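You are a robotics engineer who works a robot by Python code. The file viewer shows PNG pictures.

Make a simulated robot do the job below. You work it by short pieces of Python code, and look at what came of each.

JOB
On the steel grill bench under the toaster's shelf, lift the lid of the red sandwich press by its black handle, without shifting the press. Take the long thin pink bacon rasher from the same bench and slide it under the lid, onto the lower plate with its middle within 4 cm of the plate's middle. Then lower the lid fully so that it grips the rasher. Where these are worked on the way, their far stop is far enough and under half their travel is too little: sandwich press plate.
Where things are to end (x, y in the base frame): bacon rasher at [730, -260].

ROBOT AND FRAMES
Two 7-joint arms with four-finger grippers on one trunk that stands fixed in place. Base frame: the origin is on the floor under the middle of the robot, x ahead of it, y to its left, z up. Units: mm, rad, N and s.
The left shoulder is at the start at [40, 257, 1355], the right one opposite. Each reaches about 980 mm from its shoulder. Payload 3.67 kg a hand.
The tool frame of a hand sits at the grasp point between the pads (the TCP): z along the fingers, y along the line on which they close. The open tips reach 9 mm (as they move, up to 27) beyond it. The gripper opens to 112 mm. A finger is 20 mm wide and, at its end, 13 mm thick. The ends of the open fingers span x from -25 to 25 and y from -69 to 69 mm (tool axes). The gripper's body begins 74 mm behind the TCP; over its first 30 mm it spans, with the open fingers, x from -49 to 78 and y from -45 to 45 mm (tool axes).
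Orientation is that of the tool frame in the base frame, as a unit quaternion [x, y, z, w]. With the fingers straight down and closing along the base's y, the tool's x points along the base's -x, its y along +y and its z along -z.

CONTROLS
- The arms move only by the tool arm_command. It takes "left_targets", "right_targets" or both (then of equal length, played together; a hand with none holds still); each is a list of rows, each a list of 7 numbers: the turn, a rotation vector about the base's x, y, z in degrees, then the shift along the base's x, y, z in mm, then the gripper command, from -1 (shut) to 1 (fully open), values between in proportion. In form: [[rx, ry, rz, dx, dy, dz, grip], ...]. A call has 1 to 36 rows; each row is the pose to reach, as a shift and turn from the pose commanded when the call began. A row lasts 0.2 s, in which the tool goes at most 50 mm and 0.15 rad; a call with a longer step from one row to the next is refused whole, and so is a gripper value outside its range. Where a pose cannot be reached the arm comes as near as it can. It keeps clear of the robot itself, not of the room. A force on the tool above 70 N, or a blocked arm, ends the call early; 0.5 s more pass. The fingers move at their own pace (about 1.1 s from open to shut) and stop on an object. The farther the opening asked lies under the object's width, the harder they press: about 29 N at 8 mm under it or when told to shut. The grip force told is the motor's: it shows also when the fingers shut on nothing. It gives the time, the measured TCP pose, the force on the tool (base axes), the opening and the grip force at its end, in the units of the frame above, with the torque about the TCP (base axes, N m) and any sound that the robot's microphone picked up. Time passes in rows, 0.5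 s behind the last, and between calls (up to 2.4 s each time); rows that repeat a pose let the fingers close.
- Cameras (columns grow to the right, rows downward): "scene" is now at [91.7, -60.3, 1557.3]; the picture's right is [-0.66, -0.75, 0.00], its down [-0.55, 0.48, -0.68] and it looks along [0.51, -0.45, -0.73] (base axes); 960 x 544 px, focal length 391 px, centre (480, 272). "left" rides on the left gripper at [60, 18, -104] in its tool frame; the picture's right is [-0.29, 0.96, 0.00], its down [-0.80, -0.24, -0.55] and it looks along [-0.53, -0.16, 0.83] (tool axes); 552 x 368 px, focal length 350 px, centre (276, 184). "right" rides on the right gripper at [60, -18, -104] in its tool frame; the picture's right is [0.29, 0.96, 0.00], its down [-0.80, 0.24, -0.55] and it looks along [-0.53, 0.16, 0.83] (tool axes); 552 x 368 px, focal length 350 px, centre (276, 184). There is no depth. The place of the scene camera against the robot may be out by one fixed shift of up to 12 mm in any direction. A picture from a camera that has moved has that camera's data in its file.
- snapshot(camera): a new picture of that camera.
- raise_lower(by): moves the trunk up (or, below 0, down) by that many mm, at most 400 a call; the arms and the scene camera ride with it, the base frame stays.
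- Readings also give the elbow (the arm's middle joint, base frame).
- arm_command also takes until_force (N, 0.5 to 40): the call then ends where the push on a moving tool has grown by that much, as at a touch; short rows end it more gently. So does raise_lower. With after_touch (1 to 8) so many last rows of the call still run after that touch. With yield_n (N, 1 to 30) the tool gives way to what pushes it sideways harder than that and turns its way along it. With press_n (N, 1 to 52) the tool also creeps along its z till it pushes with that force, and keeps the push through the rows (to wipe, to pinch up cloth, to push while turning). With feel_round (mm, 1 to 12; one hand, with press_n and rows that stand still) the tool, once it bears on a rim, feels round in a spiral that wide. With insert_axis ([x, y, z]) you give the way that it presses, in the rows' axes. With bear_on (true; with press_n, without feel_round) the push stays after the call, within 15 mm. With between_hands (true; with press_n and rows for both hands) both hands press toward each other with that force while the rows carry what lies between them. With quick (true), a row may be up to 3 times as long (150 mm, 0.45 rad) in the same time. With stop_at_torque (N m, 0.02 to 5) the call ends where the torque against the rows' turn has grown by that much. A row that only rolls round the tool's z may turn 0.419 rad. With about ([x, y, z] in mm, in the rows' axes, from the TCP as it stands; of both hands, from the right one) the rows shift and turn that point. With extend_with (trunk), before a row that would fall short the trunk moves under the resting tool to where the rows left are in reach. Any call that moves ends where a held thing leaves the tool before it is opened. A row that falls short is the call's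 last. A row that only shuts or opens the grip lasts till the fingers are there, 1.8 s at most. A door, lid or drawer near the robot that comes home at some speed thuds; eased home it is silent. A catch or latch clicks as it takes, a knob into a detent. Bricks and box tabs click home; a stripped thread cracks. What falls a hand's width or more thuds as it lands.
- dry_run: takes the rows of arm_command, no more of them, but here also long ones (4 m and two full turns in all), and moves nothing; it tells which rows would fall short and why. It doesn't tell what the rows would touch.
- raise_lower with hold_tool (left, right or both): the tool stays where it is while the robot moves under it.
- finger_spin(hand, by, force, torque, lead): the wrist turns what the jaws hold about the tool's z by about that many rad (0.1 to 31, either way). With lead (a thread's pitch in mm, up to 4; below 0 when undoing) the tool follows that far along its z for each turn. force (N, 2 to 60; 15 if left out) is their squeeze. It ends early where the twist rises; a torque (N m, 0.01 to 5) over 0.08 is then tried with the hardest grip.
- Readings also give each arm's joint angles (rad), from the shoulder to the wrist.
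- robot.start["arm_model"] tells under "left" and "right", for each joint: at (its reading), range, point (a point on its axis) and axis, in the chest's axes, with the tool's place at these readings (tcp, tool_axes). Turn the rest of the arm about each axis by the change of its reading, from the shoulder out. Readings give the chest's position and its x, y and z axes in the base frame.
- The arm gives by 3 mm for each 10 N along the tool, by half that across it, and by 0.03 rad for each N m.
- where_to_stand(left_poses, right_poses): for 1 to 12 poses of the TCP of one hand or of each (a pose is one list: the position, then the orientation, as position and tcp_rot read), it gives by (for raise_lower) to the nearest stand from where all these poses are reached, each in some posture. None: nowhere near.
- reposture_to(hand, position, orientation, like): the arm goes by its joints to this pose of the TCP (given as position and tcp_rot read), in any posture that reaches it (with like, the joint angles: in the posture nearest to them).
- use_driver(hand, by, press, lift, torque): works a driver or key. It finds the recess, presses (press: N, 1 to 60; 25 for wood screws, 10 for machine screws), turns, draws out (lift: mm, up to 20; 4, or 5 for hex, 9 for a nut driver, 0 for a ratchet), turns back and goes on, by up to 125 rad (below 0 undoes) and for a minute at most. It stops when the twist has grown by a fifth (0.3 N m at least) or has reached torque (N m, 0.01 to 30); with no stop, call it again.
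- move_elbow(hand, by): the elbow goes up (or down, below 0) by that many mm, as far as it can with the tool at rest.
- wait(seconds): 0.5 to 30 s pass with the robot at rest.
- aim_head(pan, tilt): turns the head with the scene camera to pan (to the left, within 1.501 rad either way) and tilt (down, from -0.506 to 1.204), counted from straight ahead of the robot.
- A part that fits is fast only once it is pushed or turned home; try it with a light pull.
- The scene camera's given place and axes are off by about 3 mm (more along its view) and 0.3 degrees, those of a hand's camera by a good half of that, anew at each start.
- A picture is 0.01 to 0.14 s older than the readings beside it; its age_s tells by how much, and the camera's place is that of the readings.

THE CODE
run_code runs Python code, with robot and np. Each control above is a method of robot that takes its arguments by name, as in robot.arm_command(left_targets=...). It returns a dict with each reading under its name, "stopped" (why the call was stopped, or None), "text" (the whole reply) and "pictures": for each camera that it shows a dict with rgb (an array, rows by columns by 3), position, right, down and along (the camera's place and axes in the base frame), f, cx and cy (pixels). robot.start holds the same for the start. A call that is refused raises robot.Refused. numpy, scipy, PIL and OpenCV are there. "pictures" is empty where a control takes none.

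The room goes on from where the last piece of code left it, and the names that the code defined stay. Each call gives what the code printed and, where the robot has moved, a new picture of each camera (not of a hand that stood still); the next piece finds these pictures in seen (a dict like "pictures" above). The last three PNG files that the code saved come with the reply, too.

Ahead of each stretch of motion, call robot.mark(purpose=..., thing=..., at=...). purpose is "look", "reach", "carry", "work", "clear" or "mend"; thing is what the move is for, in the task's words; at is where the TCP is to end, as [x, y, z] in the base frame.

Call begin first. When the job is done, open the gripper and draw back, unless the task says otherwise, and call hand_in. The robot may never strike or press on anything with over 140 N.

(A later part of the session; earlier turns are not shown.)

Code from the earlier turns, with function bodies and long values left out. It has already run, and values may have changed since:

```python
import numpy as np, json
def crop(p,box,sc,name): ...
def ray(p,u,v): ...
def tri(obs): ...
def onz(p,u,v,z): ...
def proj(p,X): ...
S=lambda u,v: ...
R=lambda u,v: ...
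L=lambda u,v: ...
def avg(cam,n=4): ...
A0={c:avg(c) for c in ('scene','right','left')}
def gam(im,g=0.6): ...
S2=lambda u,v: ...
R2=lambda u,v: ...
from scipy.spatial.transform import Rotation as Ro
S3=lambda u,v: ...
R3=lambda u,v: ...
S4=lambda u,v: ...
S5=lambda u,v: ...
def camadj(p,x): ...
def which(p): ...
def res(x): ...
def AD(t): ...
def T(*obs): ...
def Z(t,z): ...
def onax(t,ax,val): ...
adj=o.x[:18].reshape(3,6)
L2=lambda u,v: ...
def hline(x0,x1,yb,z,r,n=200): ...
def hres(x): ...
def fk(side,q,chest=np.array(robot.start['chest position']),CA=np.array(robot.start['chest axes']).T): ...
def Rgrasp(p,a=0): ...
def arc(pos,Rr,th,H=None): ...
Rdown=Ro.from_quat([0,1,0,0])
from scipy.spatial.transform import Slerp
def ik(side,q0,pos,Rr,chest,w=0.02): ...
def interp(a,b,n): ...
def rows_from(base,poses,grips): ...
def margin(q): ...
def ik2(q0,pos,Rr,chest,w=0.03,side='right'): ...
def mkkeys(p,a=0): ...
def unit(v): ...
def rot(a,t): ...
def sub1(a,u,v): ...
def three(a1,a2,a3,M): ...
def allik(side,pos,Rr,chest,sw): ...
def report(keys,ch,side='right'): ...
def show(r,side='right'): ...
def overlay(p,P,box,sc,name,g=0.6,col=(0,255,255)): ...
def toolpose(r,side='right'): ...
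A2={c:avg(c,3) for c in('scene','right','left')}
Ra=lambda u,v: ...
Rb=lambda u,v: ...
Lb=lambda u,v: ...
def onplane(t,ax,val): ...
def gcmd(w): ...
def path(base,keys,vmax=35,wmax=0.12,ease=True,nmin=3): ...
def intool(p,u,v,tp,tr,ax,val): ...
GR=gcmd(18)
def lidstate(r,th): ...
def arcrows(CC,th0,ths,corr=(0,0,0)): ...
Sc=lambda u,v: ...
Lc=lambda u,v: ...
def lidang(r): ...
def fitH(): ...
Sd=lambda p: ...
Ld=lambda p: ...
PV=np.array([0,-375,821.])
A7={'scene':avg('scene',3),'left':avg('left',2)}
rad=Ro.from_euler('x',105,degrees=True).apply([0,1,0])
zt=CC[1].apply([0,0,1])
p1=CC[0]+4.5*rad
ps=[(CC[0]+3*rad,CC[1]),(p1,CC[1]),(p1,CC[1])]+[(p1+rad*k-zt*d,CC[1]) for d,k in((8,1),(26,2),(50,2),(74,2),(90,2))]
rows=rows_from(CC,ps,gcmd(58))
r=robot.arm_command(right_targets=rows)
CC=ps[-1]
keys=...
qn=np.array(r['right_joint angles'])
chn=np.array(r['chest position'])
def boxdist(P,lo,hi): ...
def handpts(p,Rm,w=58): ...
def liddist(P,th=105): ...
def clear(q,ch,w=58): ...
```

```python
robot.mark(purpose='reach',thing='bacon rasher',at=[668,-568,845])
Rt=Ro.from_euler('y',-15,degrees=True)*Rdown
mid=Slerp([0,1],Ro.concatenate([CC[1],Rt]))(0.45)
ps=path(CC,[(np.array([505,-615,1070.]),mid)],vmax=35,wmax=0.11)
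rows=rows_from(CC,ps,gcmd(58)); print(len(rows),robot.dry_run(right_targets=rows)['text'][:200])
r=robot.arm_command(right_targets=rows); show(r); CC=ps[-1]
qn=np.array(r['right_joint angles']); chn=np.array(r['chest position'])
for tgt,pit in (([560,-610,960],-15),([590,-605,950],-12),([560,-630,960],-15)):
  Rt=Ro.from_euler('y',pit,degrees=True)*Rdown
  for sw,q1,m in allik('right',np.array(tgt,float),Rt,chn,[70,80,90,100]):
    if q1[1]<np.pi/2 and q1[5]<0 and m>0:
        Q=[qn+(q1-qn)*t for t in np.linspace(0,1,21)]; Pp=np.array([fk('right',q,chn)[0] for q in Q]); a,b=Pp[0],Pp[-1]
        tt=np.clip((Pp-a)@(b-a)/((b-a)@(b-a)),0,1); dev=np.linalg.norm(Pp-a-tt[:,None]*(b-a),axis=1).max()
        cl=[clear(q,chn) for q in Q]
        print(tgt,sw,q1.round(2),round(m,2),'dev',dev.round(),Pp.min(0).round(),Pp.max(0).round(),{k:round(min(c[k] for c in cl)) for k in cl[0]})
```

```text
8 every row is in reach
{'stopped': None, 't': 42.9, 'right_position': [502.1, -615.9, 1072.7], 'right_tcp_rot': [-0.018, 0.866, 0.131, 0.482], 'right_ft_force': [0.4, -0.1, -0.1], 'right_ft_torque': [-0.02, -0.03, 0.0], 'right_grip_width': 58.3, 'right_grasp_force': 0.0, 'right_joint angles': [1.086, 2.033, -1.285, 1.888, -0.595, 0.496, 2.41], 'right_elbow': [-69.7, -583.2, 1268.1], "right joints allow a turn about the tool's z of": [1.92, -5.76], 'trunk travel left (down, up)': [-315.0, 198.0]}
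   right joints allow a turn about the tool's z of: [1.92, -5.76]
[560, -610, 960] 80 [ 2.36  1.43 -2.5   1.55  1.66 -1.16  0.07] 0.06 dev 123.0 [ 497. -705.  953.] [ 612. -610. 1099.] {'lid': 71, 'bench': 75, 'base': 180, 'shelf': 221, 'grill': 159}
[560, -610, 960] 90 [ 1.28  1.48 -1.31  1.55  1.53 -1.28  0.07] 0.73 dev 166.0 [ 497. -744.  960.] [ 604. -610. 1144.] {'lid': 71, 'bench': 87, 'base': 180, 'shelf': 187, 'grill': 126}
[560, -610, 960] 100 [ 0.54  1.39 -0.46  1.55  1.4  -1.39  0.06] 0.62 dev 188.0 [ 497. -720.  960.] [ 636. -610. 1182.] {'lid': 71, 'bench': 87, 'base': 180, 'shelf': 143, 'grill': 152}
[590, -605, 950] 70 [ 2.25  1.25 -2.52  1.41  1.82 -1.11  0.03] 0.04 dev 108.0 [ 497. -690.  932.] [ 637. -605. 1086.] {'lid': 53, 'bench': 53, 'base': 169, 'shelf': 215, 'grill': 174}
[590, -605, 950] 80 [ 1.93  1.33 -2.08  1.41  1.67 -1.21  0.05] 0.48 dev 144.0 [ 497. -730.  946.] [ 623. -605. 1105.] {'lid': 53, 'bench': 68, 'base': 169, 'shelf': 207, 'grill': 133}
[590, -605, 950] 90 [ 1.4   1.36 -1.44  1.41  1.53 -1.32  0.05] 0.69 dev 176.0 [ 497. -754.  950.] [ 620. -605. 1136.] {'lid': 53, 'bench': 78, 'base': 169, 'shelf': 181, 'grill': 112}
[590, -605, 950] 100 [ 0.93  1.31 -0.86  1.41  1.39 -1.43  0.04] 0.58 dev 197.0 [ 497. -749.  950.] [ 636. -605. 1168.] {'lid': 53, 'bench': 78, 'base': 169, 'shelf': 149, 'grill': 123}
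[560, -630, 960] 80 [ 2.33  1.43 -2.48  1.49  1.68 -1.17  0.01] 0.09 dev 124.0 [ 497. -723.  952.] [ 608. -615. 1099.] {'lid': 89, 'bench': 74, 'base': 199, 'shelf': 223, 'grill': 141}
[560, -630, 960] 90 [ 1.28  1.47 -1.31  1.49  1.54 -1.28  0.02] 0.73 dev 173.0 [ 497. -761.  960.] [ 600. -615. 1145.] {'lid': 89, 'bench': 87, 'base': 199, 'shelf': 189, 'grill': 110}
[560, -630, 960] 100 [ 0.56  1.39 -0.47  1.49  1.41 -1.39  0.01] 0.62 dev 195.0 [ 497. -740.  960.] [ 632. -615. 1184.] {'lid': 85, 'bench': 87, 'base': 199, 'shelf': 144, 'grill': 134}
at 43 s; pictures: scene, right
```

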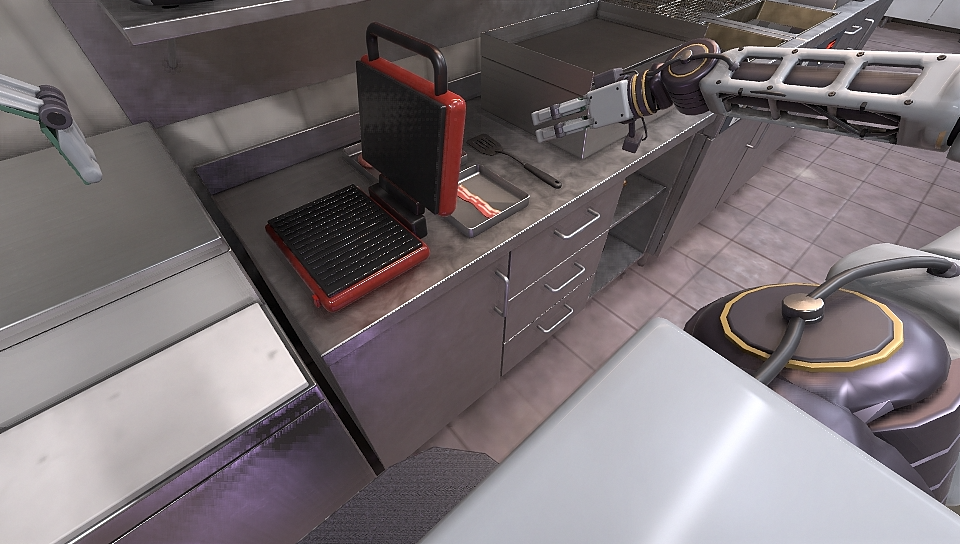

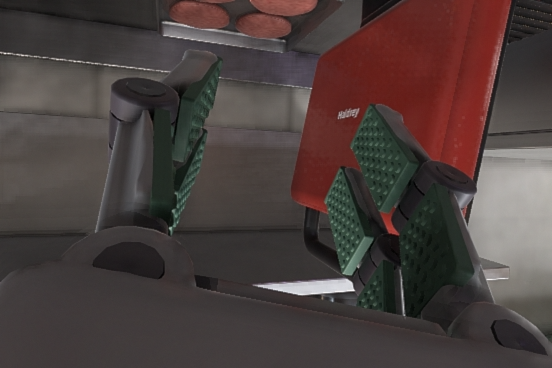

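```python
tgt=np.array([590,-598,950.]); Rt=Ro.from_euler('y',-12,degrees=True)*Rdown
q1=[x for x in allik('right',tgt,Rt,chn,[86]) if x[1][1]<np.pi/2 and x[1][5]<0][0][1]; print(q1.round(2),clear(q1,chn))
r=robot.reposture_to(hand='right',position=[float(v) for v in tgt],orientation=[float(v) for v in Rt.as_quat()],like=[float(v) for v in q1]); show(r)
A8={'right':avg('right',3),'scene':avg('scene',2)}
crop(gam(A8['right']['rgb'],.8),(130,0,450,300),4,'a.png')
```

```text
[ 1.63  1.36 -1.71  1.43  1.58 -1.28  0.07] {'lid': np.float64(46.571696188671766), 'bench': np.float64(78.36968744109629), 'base': np.float64(162.1990038224308), 'shelf': np.float64(214.98069995554363), 'grill': np.float64(265.1762095586824)}
{'stopped': None, 't': 49.7, 'right_position': [590.1, -598.4, 950.3], 'right_tcp_rot': [0.001, 0.994, 0.001, 0.106], 'right_ft_force': [-0.8, 0.6, 0.9], 'right_ft_torque': [-0.02, 0.01, 0.0], 'right_grip_width': 58.3, 'right_grasp_force': 0.1, 'right_joint angles': [1.646, 1.381, -1.71, 1.463, 1.573, -1.292, 0.086], 'right_elbow': [137.9, -594.2, 1195.1], 'trunk travel left (down, up)': [-315.0, 198.0]}
at 50 s; pictures: scene, right, a.png
```

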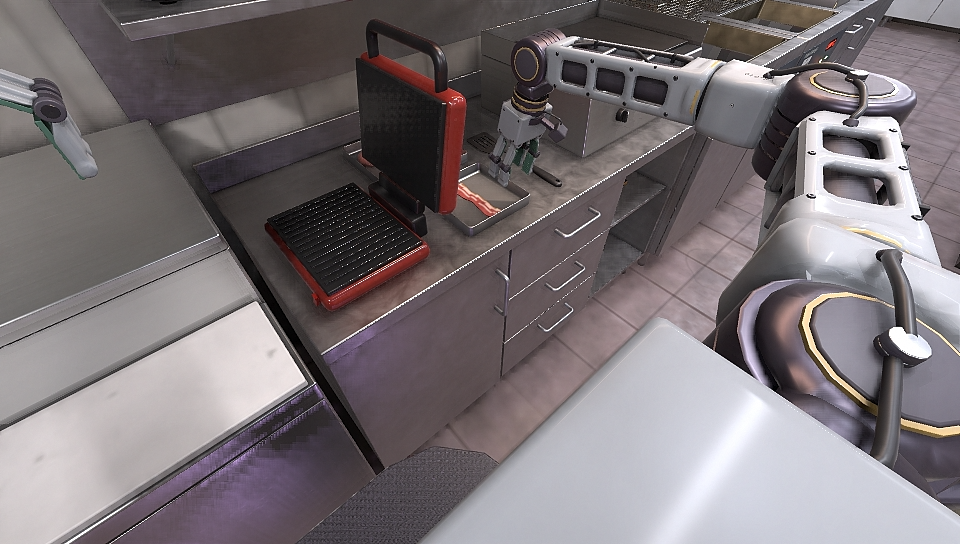

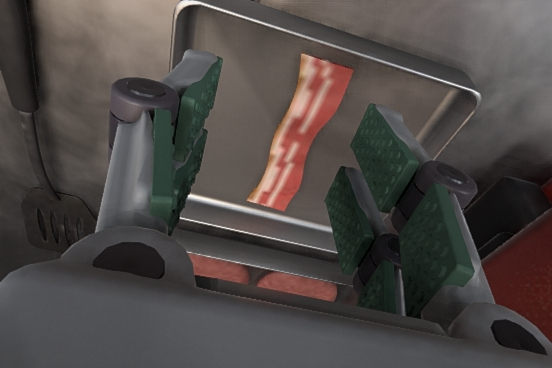

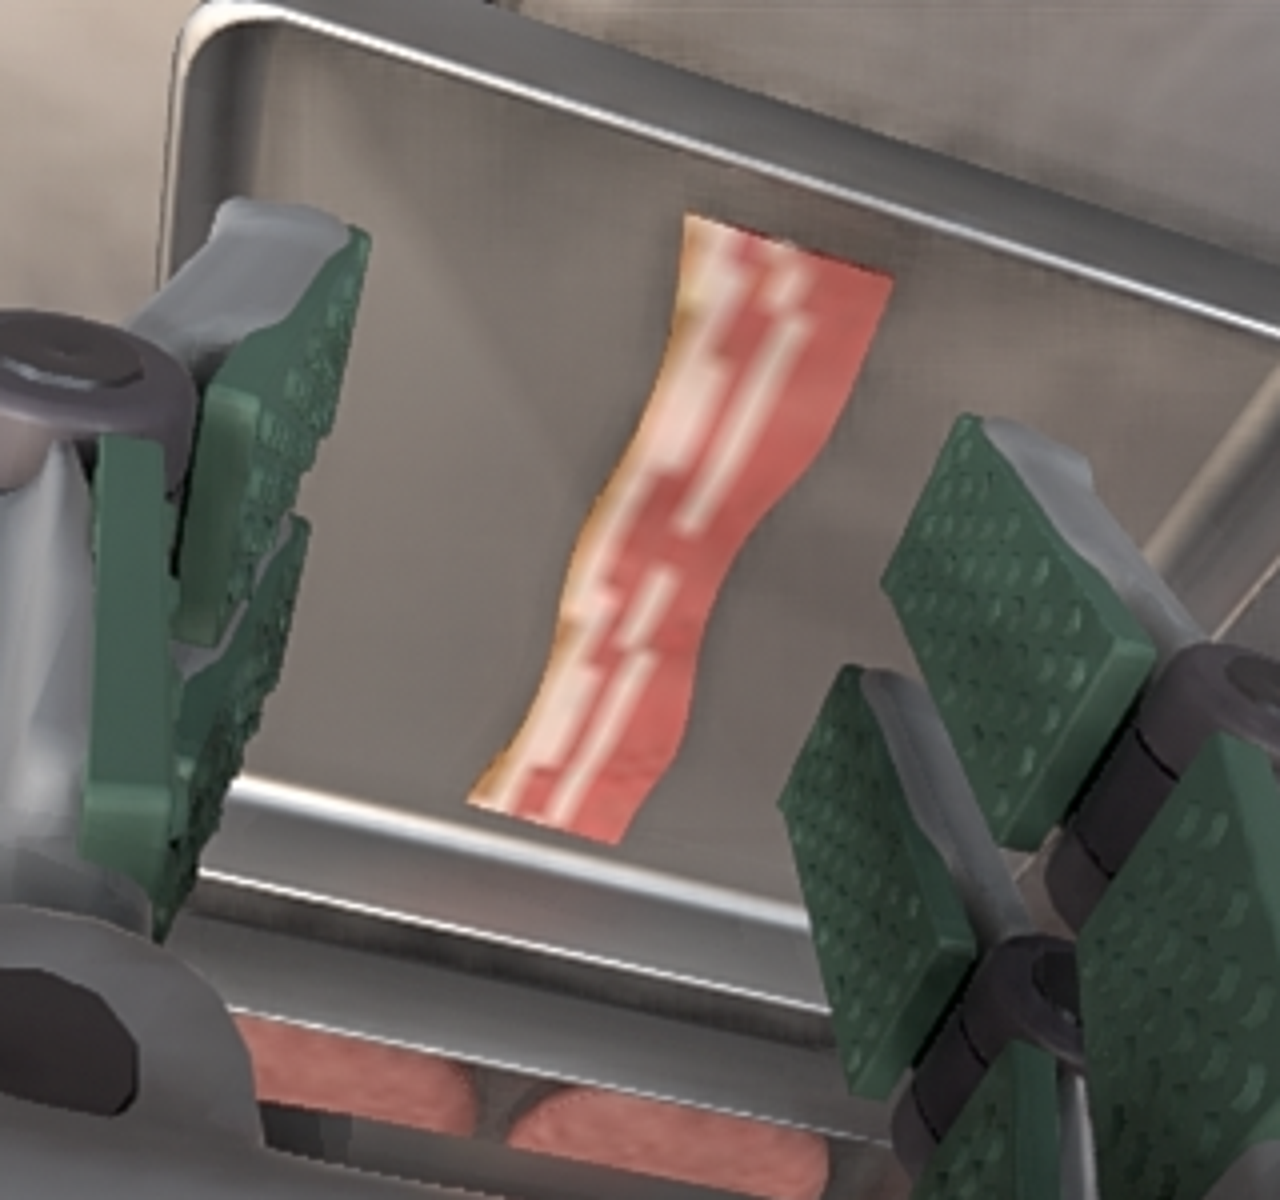

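```python
Re=lambda u,v:(A8['right'],130+u/4,v/4)
Sb=lambda u,v:(camadj(A2['scene'],adj[0]),320+u/5,140+v/5)
Lz=lambda u,v:(A0['left'],u/8,100+v/8)
print('far left',tri([Re(616,845),AD(S4(392,372)),Sb(656,241)]))
print('far right',tri([Re(468,800),AD(S4(486,322)),Sb(711,213)]))
print('near left',tri([Re(893,277),Lz(140,287)]))
print('near right',tri([Re(686,213),Lz(20,320)]))
for z in(822,826):
    print(z,'left edge',[tuple(onz(*Re(*uv),z)[:2]) for uv in((893,277),(865,360),(820,455),(750,535),(710,610),(695,690),(680,755),(616,845))])
    print(z,'right edge',[tuple(onz(*Re(*uv),z)[:2]) for uv in((686,213),(678,300),(655,385),(600,495),(565,580),(553,650),(515,740),(468,800))])
print('rim near',onz(*Re(400,48),848),onz(*Re(1270,330),848),'rim far',onz(*Re(210,874),848),onz(*Re(820,1010),848))
```

```text
far left (array([ 754. , -550.3,  826.6]), [1.4, 0.9, 0.8])
far right (array([ 755.3, -586.3,  824.3]), [2.7, 0.8, 2.2])
near left (array([ 599.6, -551. ,  828.9]), [1.8, 1.8])
near right (array([ 598.3, -585.7,  831.5]), [2.2, 2.2])
822 left edge [(np.float64(604.6), np.float64(-548.9)), (np.float64(619.9), np.float64(-546.9)), (np.float64(640.1), np.float64(-546.6)), (np.float64(661.0), np.float64(-552.0)), (np.float64(681.0), np.float64(-552.9)), (np.float64(702.9), np.float64(-548.3)), (np.float64(722.7), np.float64(-544.8)), (np.float64(757.2), np.float64(-549.1))]
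822 right edge [(np.float64(604.8), np.float64(-584.6)), (np.float64(619.3), np.float64(-580.9)), (np.float64(635.8), np.float64(-579.5)), (np.float64(661.3), np.float64(-581.9)), (np.float64(683.2), np.float64(-582.6)), (np.float64(701.9), np.float64(-579.9)), (np.float64(730.6), np.float64(-580.8)), (np.float64(753.7), np.float64(-586.3))]
826 left edge [(np.float64(602.8), np.float64(-550.1)), (np.float64(617.9), np.float64(-548.2)), (np.float64(637.7), np.float64(-547.9)), (np.float64(658.2), np.float64(-553.2)), (np.float64(677.9), np.float64(-554.0)), (np.float64(699.3), np.float64(-549.6)), (np.float64(718.8), np.float64(-546.1)), (np.float64(752.6), np.float64(-550.3))]
826 right edge [(np.float64(603.0), np.float64(-585.2)), (np.float64(617.3), np.float64(-581.6)), (np.float64(633.5), np.float64(-580.2)), (np.float64(658.5), np.float64(-582.5)), (np.float64(680.0), np.float64(-583.2)), (np.float64(698.4), np.float64(-580.6)), (np.float64(726.5), np.float64(-581.5)), (np.float64(749.2), np.float64(-586.8))]
rim near [ 583.8 -631.2  848. ] [ 583.9 -501.8  848. ] rim far [ 768.3 -638.6  848. ] [ 768.5 -493.5  848. ]
at 50 s; pictures: none, as the robot has not moved
```

```python
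tp,tr=toolpose(r); W=tp+tr.apply([0,0,-221]); sc=camadj(A8['scene'],adj[0])
Pp=[W+[0,d,0] for d in(-60,-40,-20,0,20,40,60)]+[tp+tr.apply([x,y,20]) for x in(-25,25) for y in(-29,29)]
overlay(sc,Pp,(440,10,620,200),6,'a.png')
LP=[arc([x,y,z],Rdown,105,np.array([0,-384,897.]))[0] for x in(581,877) for y in(-368,-139) for z in(893,946)]
overlay(sc,LP,(330,10,500,240),5,'b.png')
for tz in(950,900,845):
  for sw,q1,m in allik('right',np.array([677,-566.,tz]),Rdown,chn,[80]):
    if q1[1]<np.pi/2 and q1[5]<0 and m>0: print(tz,q1.round(2),fk('right',q1,chn)[2][3].round(),{k:round(v) for k,v in clear(q1,chn,46).items()})
```

```text
950 [ 1.64  0.9  -1.8   0.86  1.72 -1.47 -0.05] [ 281. -513. 1208.] {'lid': 12, 'bench': 83, 'base': 139, 'shelf': 86, 'grill': 302}
900 [ 1.53  0.89 -1.75  0.83  1.69 -1.4  -0.06] [ 285. -509. 1184.] {'lid': 11, 'bench': 33, 'base': 129, 'shelf': 112, 'grill': 302}
845 [ 1.42  0.85 -1.69  0.76  1.67 -1.34 -0.09] [ 292. -499. 1156.] {'lid': 12, 'bench': 0, 'base': 119, 'shelf': 151, 'grill': 302}
at 50 s; pictures: a.png, b.png
```

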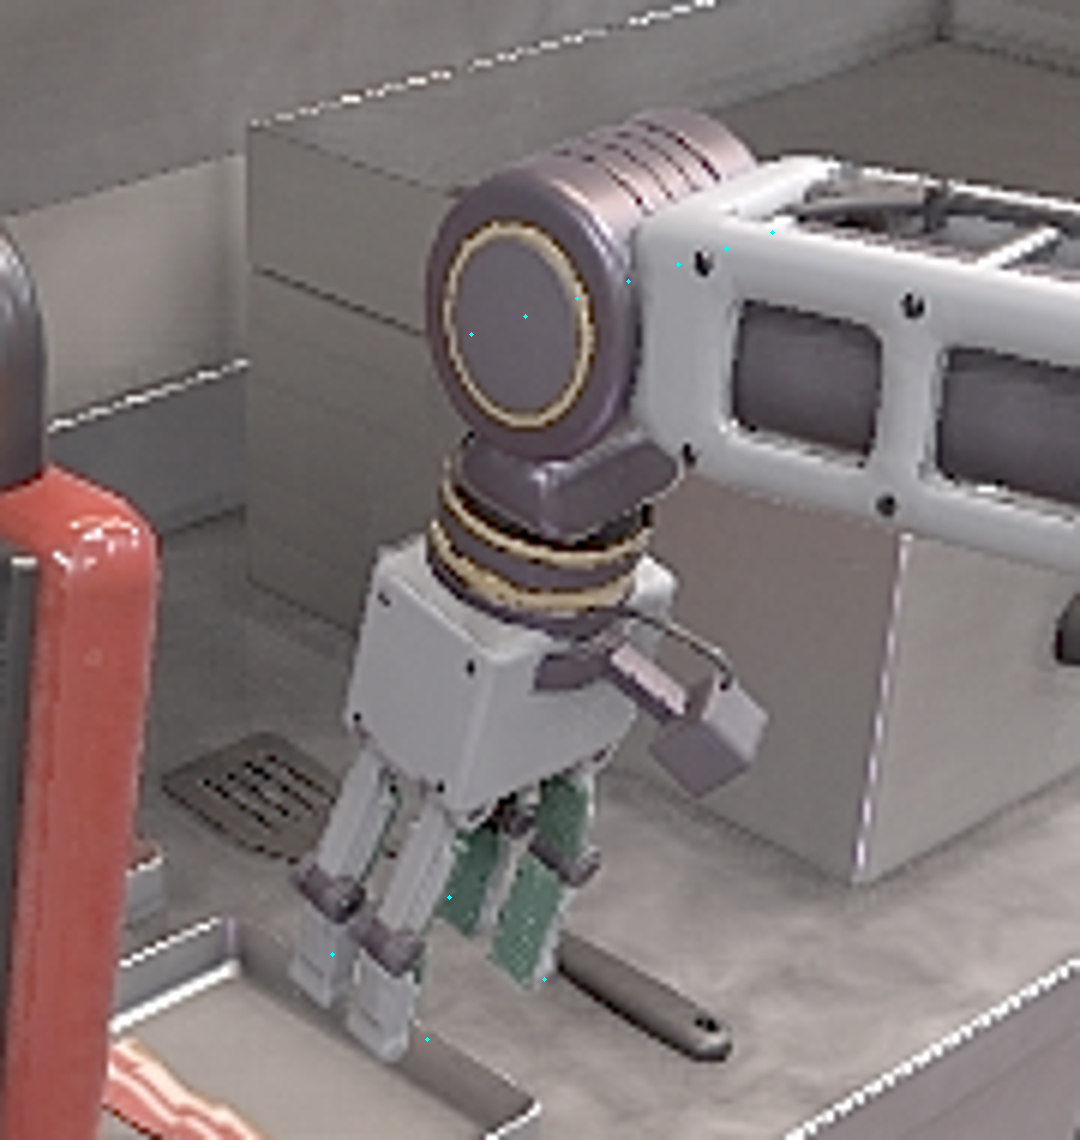

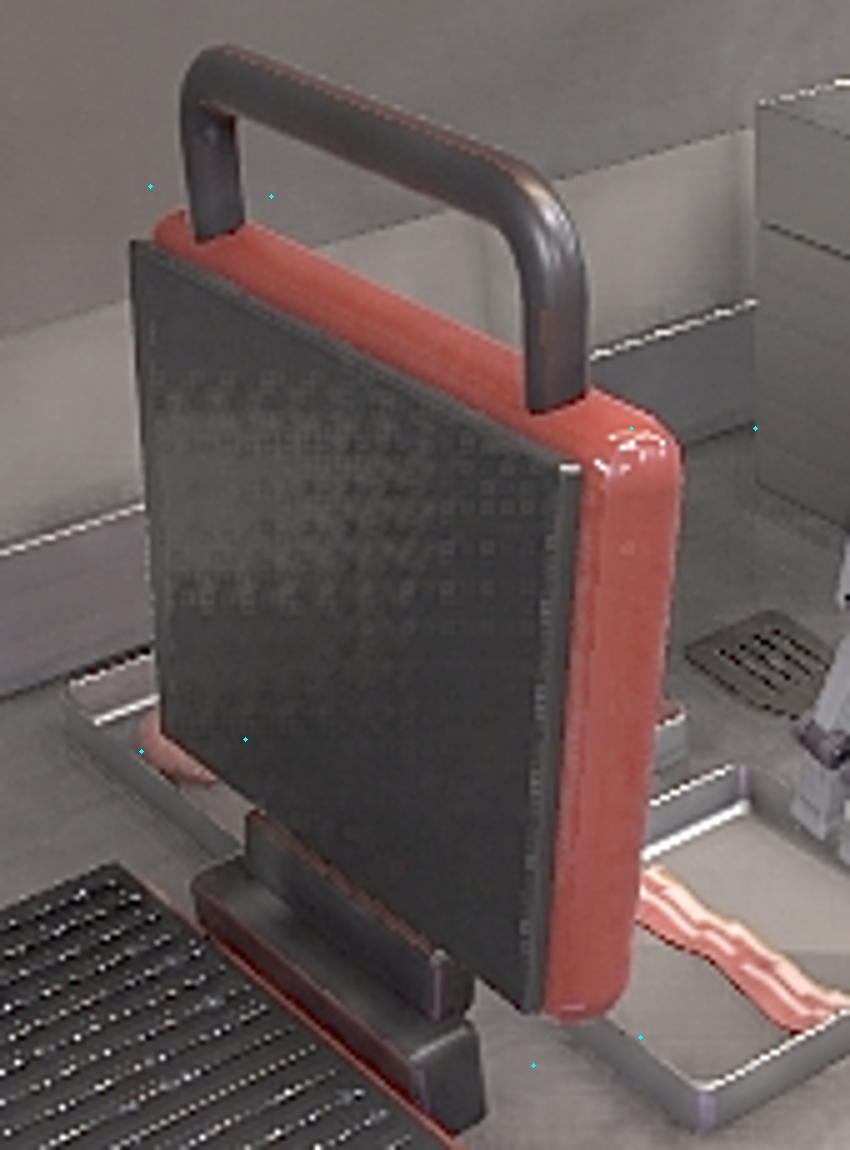

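```python
CC=(tgt,Rt)
ps=path(CC,[(np.array([655,-573,905.]),Ro.from_euler('y',-3,degrees=True)*Rdown),(np.array([676,-566,862.]),Rdown)],vmax=24)
rows=rows_from(CC,ps,gcmd(47)); print(len(rows),robot.dry_run(right_targets=rows)['text'][:200])
r=robot.arm_command(right_targets=rows); show(r); CC=ps[-1]
A9={'right':avg('right',3)}
crop(gam(A9['right']['rgb'],.8),(130,0,450,300),4,'a.png')
```

```text
8 every row is in reach
{'stopped': None, 't': 51.8, 'right_position': [675.1, -564.6, 861.2], 'right_tcp_rot': [0.001, 1.0, 0.001, 0.003], 'right_ft_force': [0.1, -0.1, -0.4], 'right_ft_torque': [0.0, -0.02, -0.02], 'right_grip_width': 47.3, 'right_grasp_force': 0.1, 'right_joint angles': [1.471, 0.916, -1.691, 0.885, 1.651, -1.37, -0.035], 'right_elbow': [279.1, -514.9, 1164.4], "right joints allow a turn about the tool's z of": [2.967, -2.793], 'trunk travel left (down, up)': [-315.0, 198.0]}
   right joints allow a turn about the tool's z of: [2.967, -2.793]
at 52 s; pictures: scene, right, a.png
```

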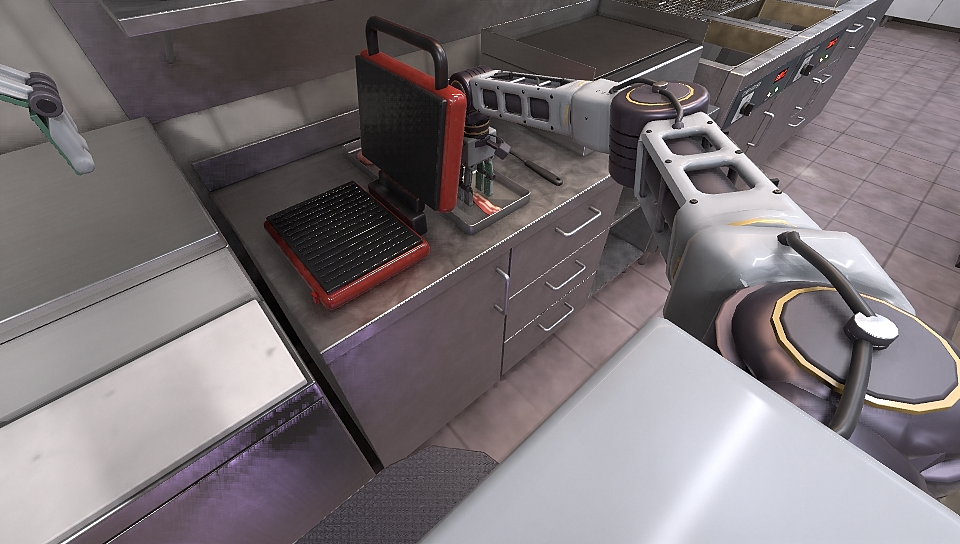

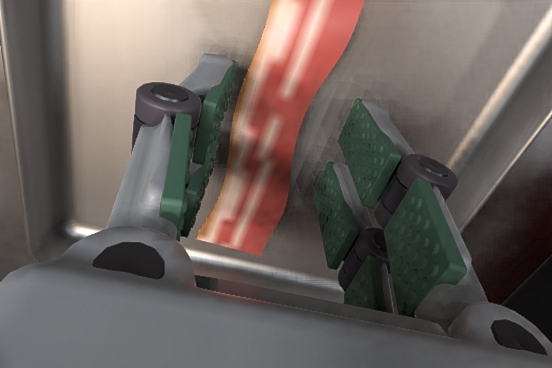

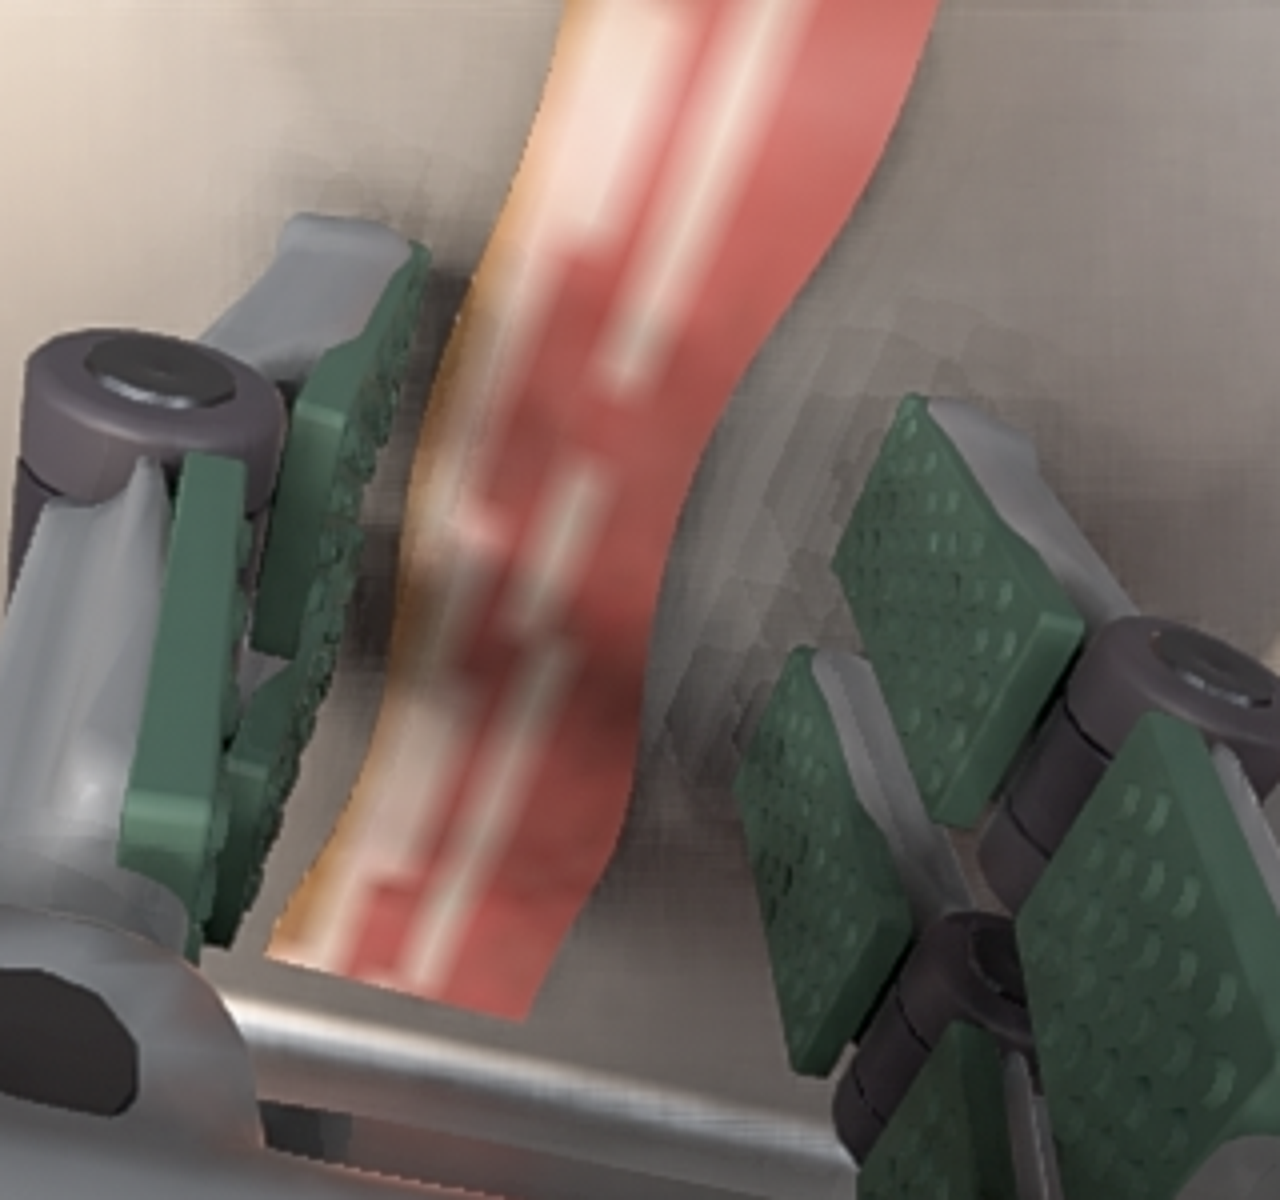

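```python
Rf=lambda u,v:(A9['right'],130+u/4,v/4)
print(tri([Rf(524,1021),Re(616,845)]),tri([Rf(267,955),Re(468,800)]),tri([Rf(622,385),Re(686,533)]))
LE=np.array([onz(*Rf(*uv),826) for uv in((938,2),(860,200),(745,370),(680,520),(645,680),(620,845),(524,1021))]); RE=np.array([onz(*Rf(*uv),826) for uv in((565,2),(520,160),(455,330),(410,490),(388,670),(345,830),(267,955))])
print(LE[:,:2].T,RE[:,:2].T,sep='\n')
tp,tr=toolpose(r)
m=lambda E:E[np.abs(E[:,0]-tp[0])<32,1]
yc=(m(LE).max()+m(RE).min())/2; print('yc',yc,'tcp',tp)
dy=float(np.clip(yc-tp[1],-3,3))
rows=[[0,0,0,1.0*min(1,k/2),dy*min(1,k/2),-d,gcmd(47)] for k,d in enumerate((5,10,13,15.5,18,20.5,23,25.5),1)]
r=robot.arm_command(right_targets=rows,until_force=2.5); show(r)
```

```text
(array([ 756.5, -548.8,  822.3]), [0.5, 0.5]) (array([ 758.2, -585.8,  818.1]), [0.0, 0.0]) (array([ 662. , -564. ,  825.3]), [0.5, 0.5])
[[ 620.2  637.8  656.5  674.3  694.8  719.   752.5]
 [-547.2 -547.3 -552.  -553.  -550.3 -545.8 -549.3]]
[[ 629.6  643.5  661.   679.2  702.   726.6  750.4]
 [-579.  -579.3 -581.4 -581.9 -579.4 -579.6 -585.6]]
yc -566.0999999999999 tcp [ 675.1 -564.6  861.2]
{'stopped': "stopped in row 4 (right hand): the force on the tool changed by as much as was asked; the commanded pose now lies on the row's line, as far along as the tool got", 't': 53.1, 'right_position': [678.0, -565.1, 850.8], 'right_tcp_rot': [0.001, 1.0, 0.0, 0.002], 'right_ft_force': [0.8, 0.0, 0.3], 'right_ft_torque': [-0.02, 0.0, -0.03], 'right_grip_width': 47.3, 'right_grasp_force': 0.0, 'right_joint angles': [1.45, 0.897, -1.684, 0.848, 1.651, -1.358, -0.052], 'right_elbow': [281.0, -508.8, 1154.7], "right joints allow a turn about the tool's z of": [2.967, -2.793], 'trunk travel left (down, up)': [-310.0, 203.0]}
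   right joints allow a turn about the tool's z of: [2.967, -2.793]
   stopped in row 4 (right hand): the force on the tool changed by as much as was asked; the commanded pose now lies on the row's line, as far along as the tool got
at 53 s; pictures: scene, right
```

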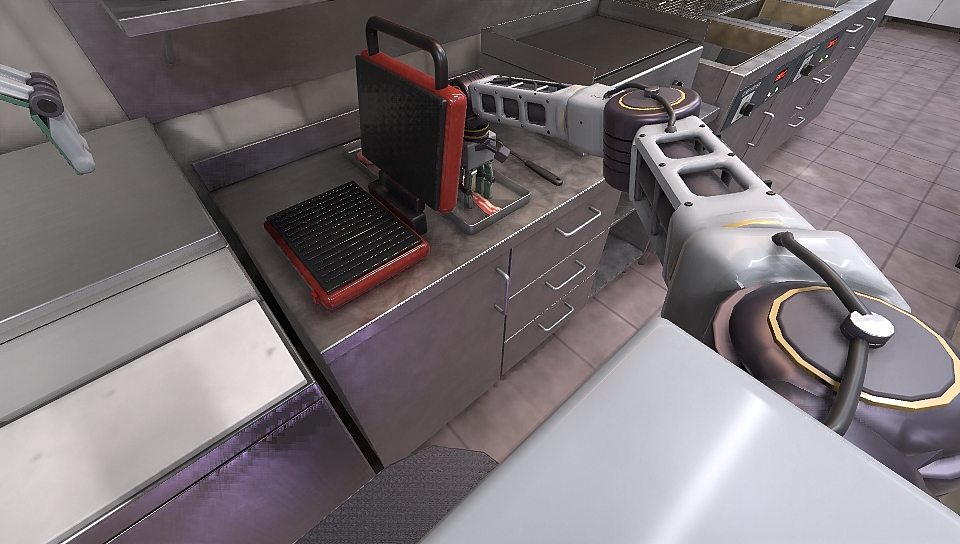

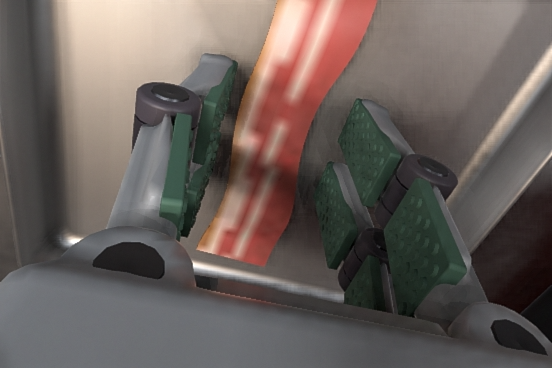

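```python
rows=[[0,0,0,0,-0.5,0,gcmd(47)]]*3+[[0,0,0,0,-0.5,0,gcmd(26)]]*3
r=robot.arm_command(right_targets=rows,press_n=3); show(r)
crop(gam(robot.snapshot(camera='right')['pictures']['right']['rgb'],.8),(130,0,450,300),4,'a.png')
```

```text
{'stopped': None, 't': 55.1, 'right_position': [676.5, -567.3, 851.3], 'right_tcp_rot': [0.002, 1.0, 0.0, 0.0], 'right_ft_force': [-1.0, -0.4, 2.2], 'right_mean force': [-0.42, -0.19, 3.68], 'right_ft_torque': [0.0, -0.02, 0.01], 'right_grip_width': 33.7, 'right_grasp_force': 21.0, 'right_joint angles': [1.449, 0.895, -1.681, 0.841, 1.651, -1.361, -0.056], 'right_elbow': [282.6, -510.5, 1158.9], "right joints allow a turn about the tool's z of": [2.967, -2.793], 'trunk travel left (down, up)': [-310.0, 203.0]}
   right joints allow a turn about the tool's z of: [2.967, -2.793]
at 55 s; pictures: scene, right, a.png
```

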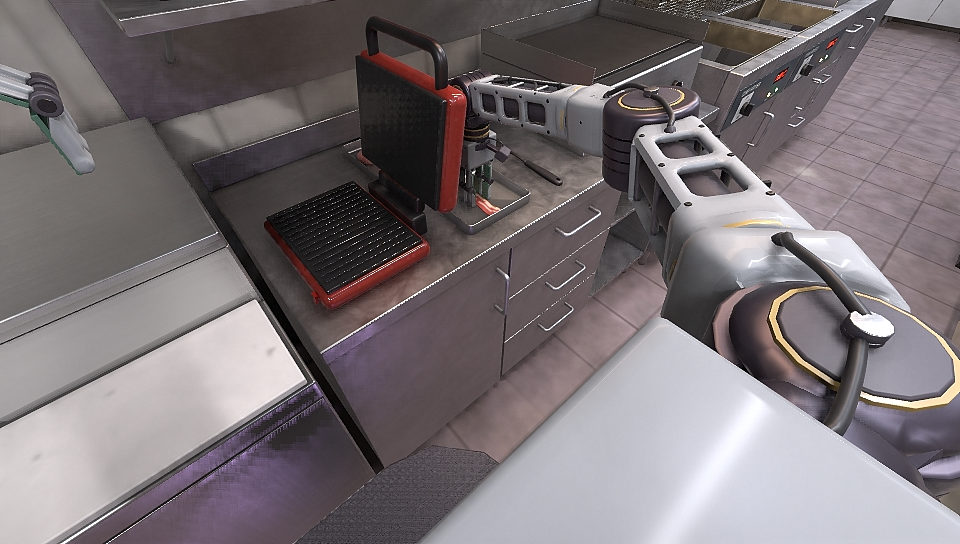

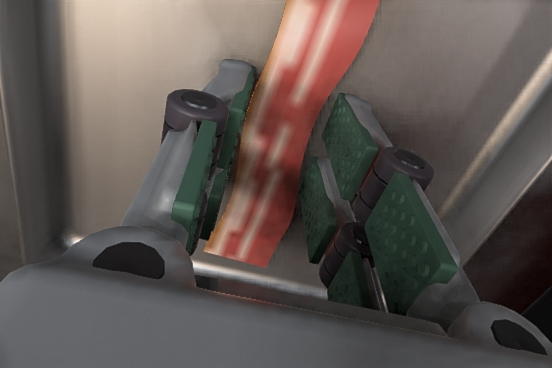

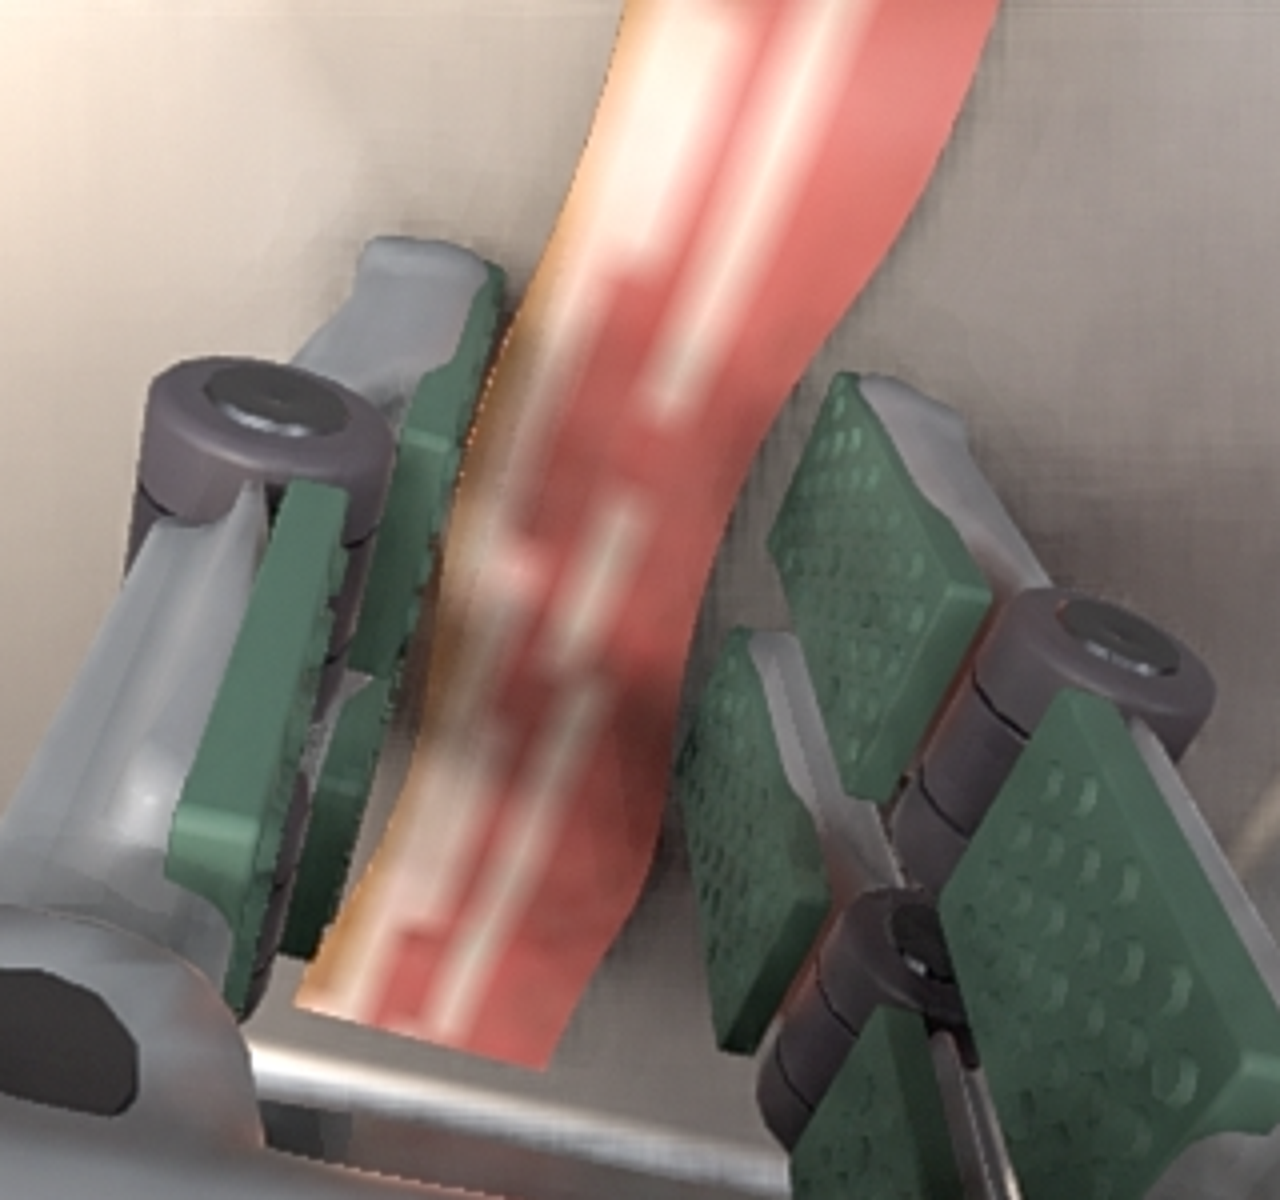

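```python
GB=gcmd(26); CC=(toolpose(r)[0]+[0,0,-0.7],Rdown); ZB=toolpose(r)[0][2]
robot.mark(purpose='carry',thing='bacon rasher',at=[724,-256,903])
ps=[(CC[0]+np.array(d,float),Rdown) for d in((0,0,3),(0,0,10),(0,-1,22),(-1,-3,38),(-3,-6,54),(-6,-9,66),(-8,-10,72))]
r=robot.arm_command(right_targets=rows_from(CC,ps,GB)); show(r); CC=ps[-1]
crop(gam(robot.snapshot(camera='scene')['pictures']['scene']['rgb'],.7),(420,110,560,240),8,'a.png')
```

```text
{'stopped': None, 't': 57.0, 'right_position': [668.0, -578.4, 921.5], 'right_tcp_rot': [0.002, 1.0, 0.001, 0.0], 'right_ft_force': [-0.6, 0.1, -0.1], 'right_ft_torque': [-0.02, 0.0, -0.05], 'right_grip_width': 33.7, 'right_grasp_force': 20.8, 'right_joint angles': [1.541, 0.967, -1.639, 0.925, 1.613, -1.482, -0.04], 'right_elbow': [264.8, -530.1, 1183.1], "right joints allow a turn about the tool's z of": [2.967, -2.793], 'trunk travel left (down, up)': [-310.0, 203.0]}
   right joints allow a turn about the tool's z of: [2.967, -2.793]
at 57 s; pictures: scene, right, a.png
```

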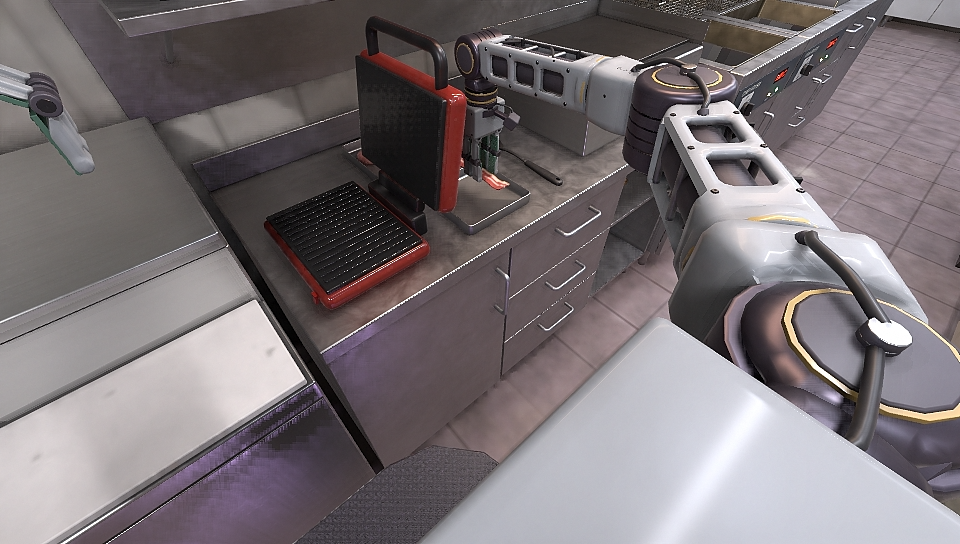

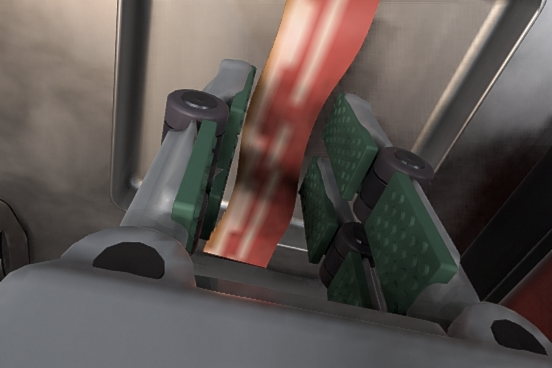

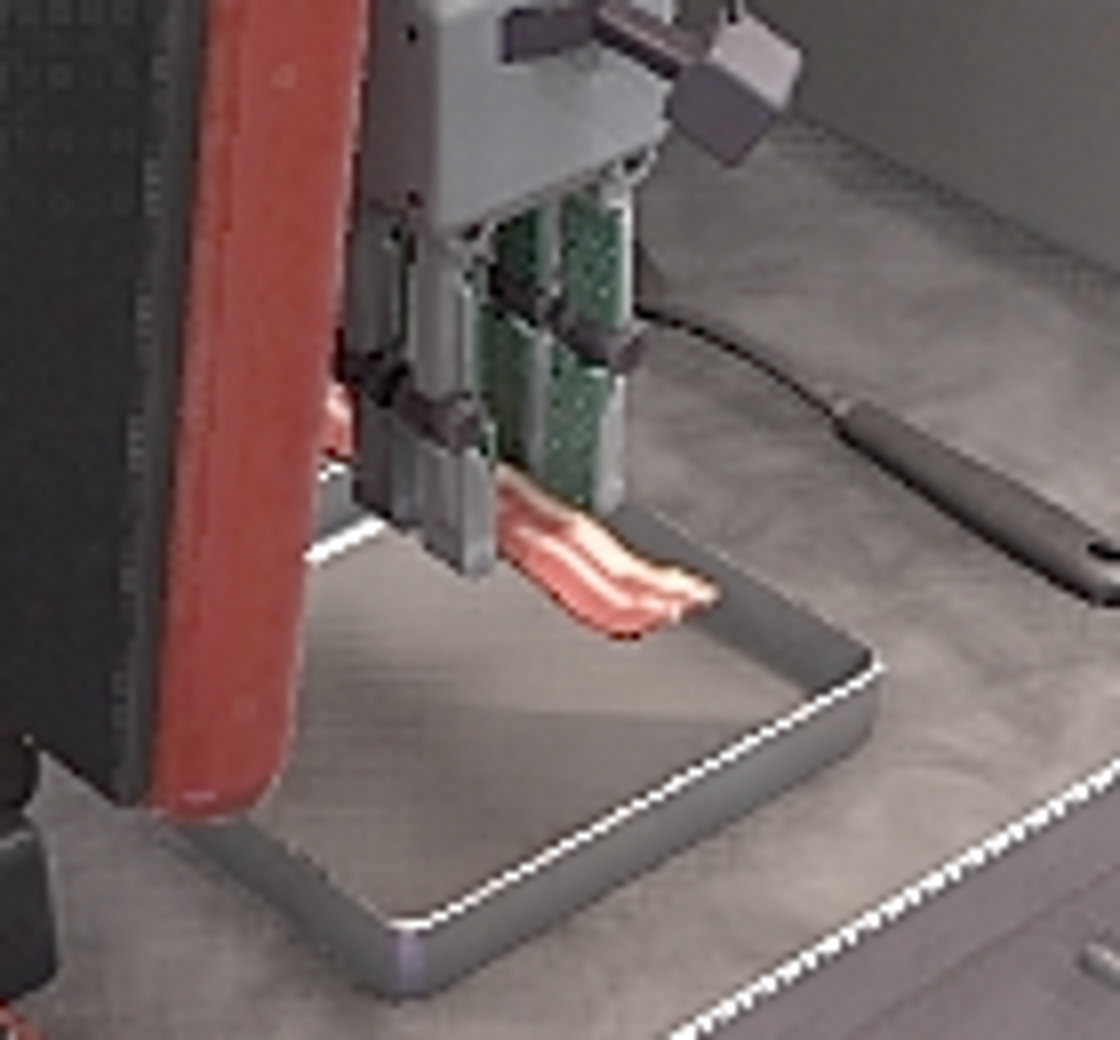

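```python
keys=[(np.array(p,float),Rdown) for p in((560,-578,930),(490,-548,935),(468,-470,938),(472,-380,938),(520,-295,938),(610,-260,936),(724,-256,926))]
ps=path(CC,keys,vmax=32)
rows=rows_from(CC,ps,GB); print(len(rows),robot.dry_run(right_targets=rows)['text'][:300])
chn=np.array(r['chest position']); worst={}
for p_,r_ in ps:
    ras=p_+np.array([[x,y,-26] for x in(-76,0,78) for y in(-20,20)])
    d={'ras_lid':liddist(ras).min(),'ras_base':boxdist(ras,[580,-400,800],[878,-130,880]).min(),'ras_hinge':boxdist(ras,[640,-405,800],[815,-360,915]).min()}
    for sw,q1,m in allik('right',p_,r_,chn,[70,90,105]):
        if q1[1]<np.pi/2 and q1[5]<0 and m>0:
            for k,v in clear(q1,chn,34).items(): d[k]=min(d.get(k,1e9),v)
    for k,v in d.items():
        if v<worst.get(k,(1e9,))[0]: worst[k]=(round(v),p_.round())
print(worst)
```

```text
23 every row is in reach
{'ras_lid': (25, array([ 477., -357.,  938.])), 'ras_base': (20, array([ 724., -256.,  926.])), 'ras_hinge': (61, array([ 535., -285.,  938.])), 'lid': (23, array([ 657., -577.,  923.])), 'bench': (56, array([ 657., -577.,  923.])), 'base': (24, array([ 724., -256.,  926.])), 'shelf': (60, array([ 724., -256.,  926.])), 'grill': (292, array([ 657., -577.,  923.]))}
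at 57 s; pictures: scene
```

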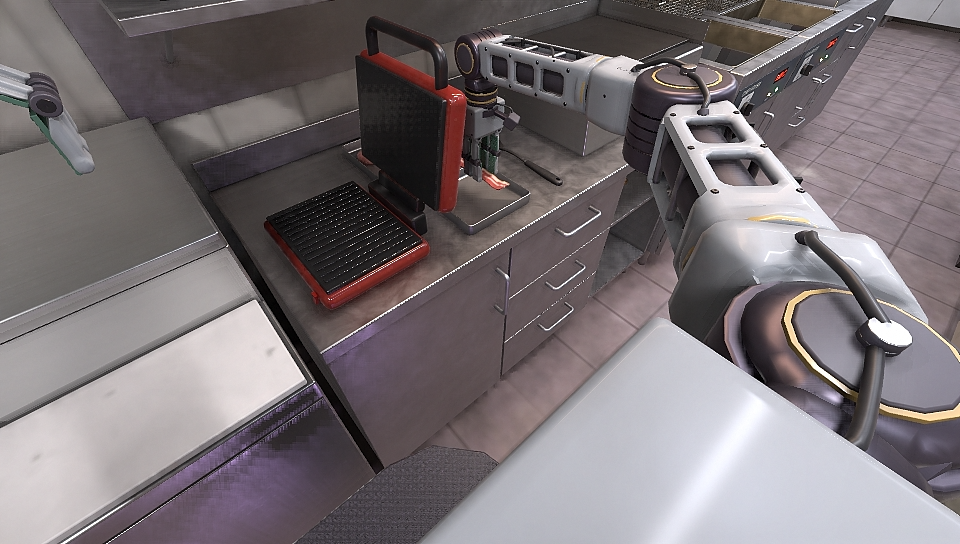

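```python
r=robot.arm_command(right_targets=rows); show(r); CC=ps[-1]
A10={'left':avg('left',2),'scene':avg('scene',2),'right':avg('right',2)}
crop(gam(A10['scene']['rgb']),(250,140,470,320),5,'a.png')
crop(gam(A10['left']['rgb']),(0,60,280,330),4,'b.png')
crop(gam(A10['right']['rgb']),(0,0,552,368),2,'c.png')
```

```text
{'stopped': None, 't': 62.7, 'right_position': [724.6, -255.6, 925.2], 'right_tcp_rot': [0.001, 1.0, 0.0, 0.0], 'right_ft_force': [-0.3, -0.1, 0.3], 'right_ft_torque': [0.02, 0.03, -0.02], 'right_grip_width': 33.7, 'right_grasp_force': 20.9, 'right_joint angles': [1.564, 0.565, -1.655, 1.068, 1.606, -1.487, 0.504], 'right_elbow': [353.3, -418.4, 1181.5], "right joints allow a turn about the tool's z of": [2.443, -3.491], 'trunk travel left (down, up)': [-310.0, 203.0]}
   right joints allow a turn about the tool's z of: [2.443, -3.491]
at 63 s; pictures: scene, right, a.png, b.png, c.png
```

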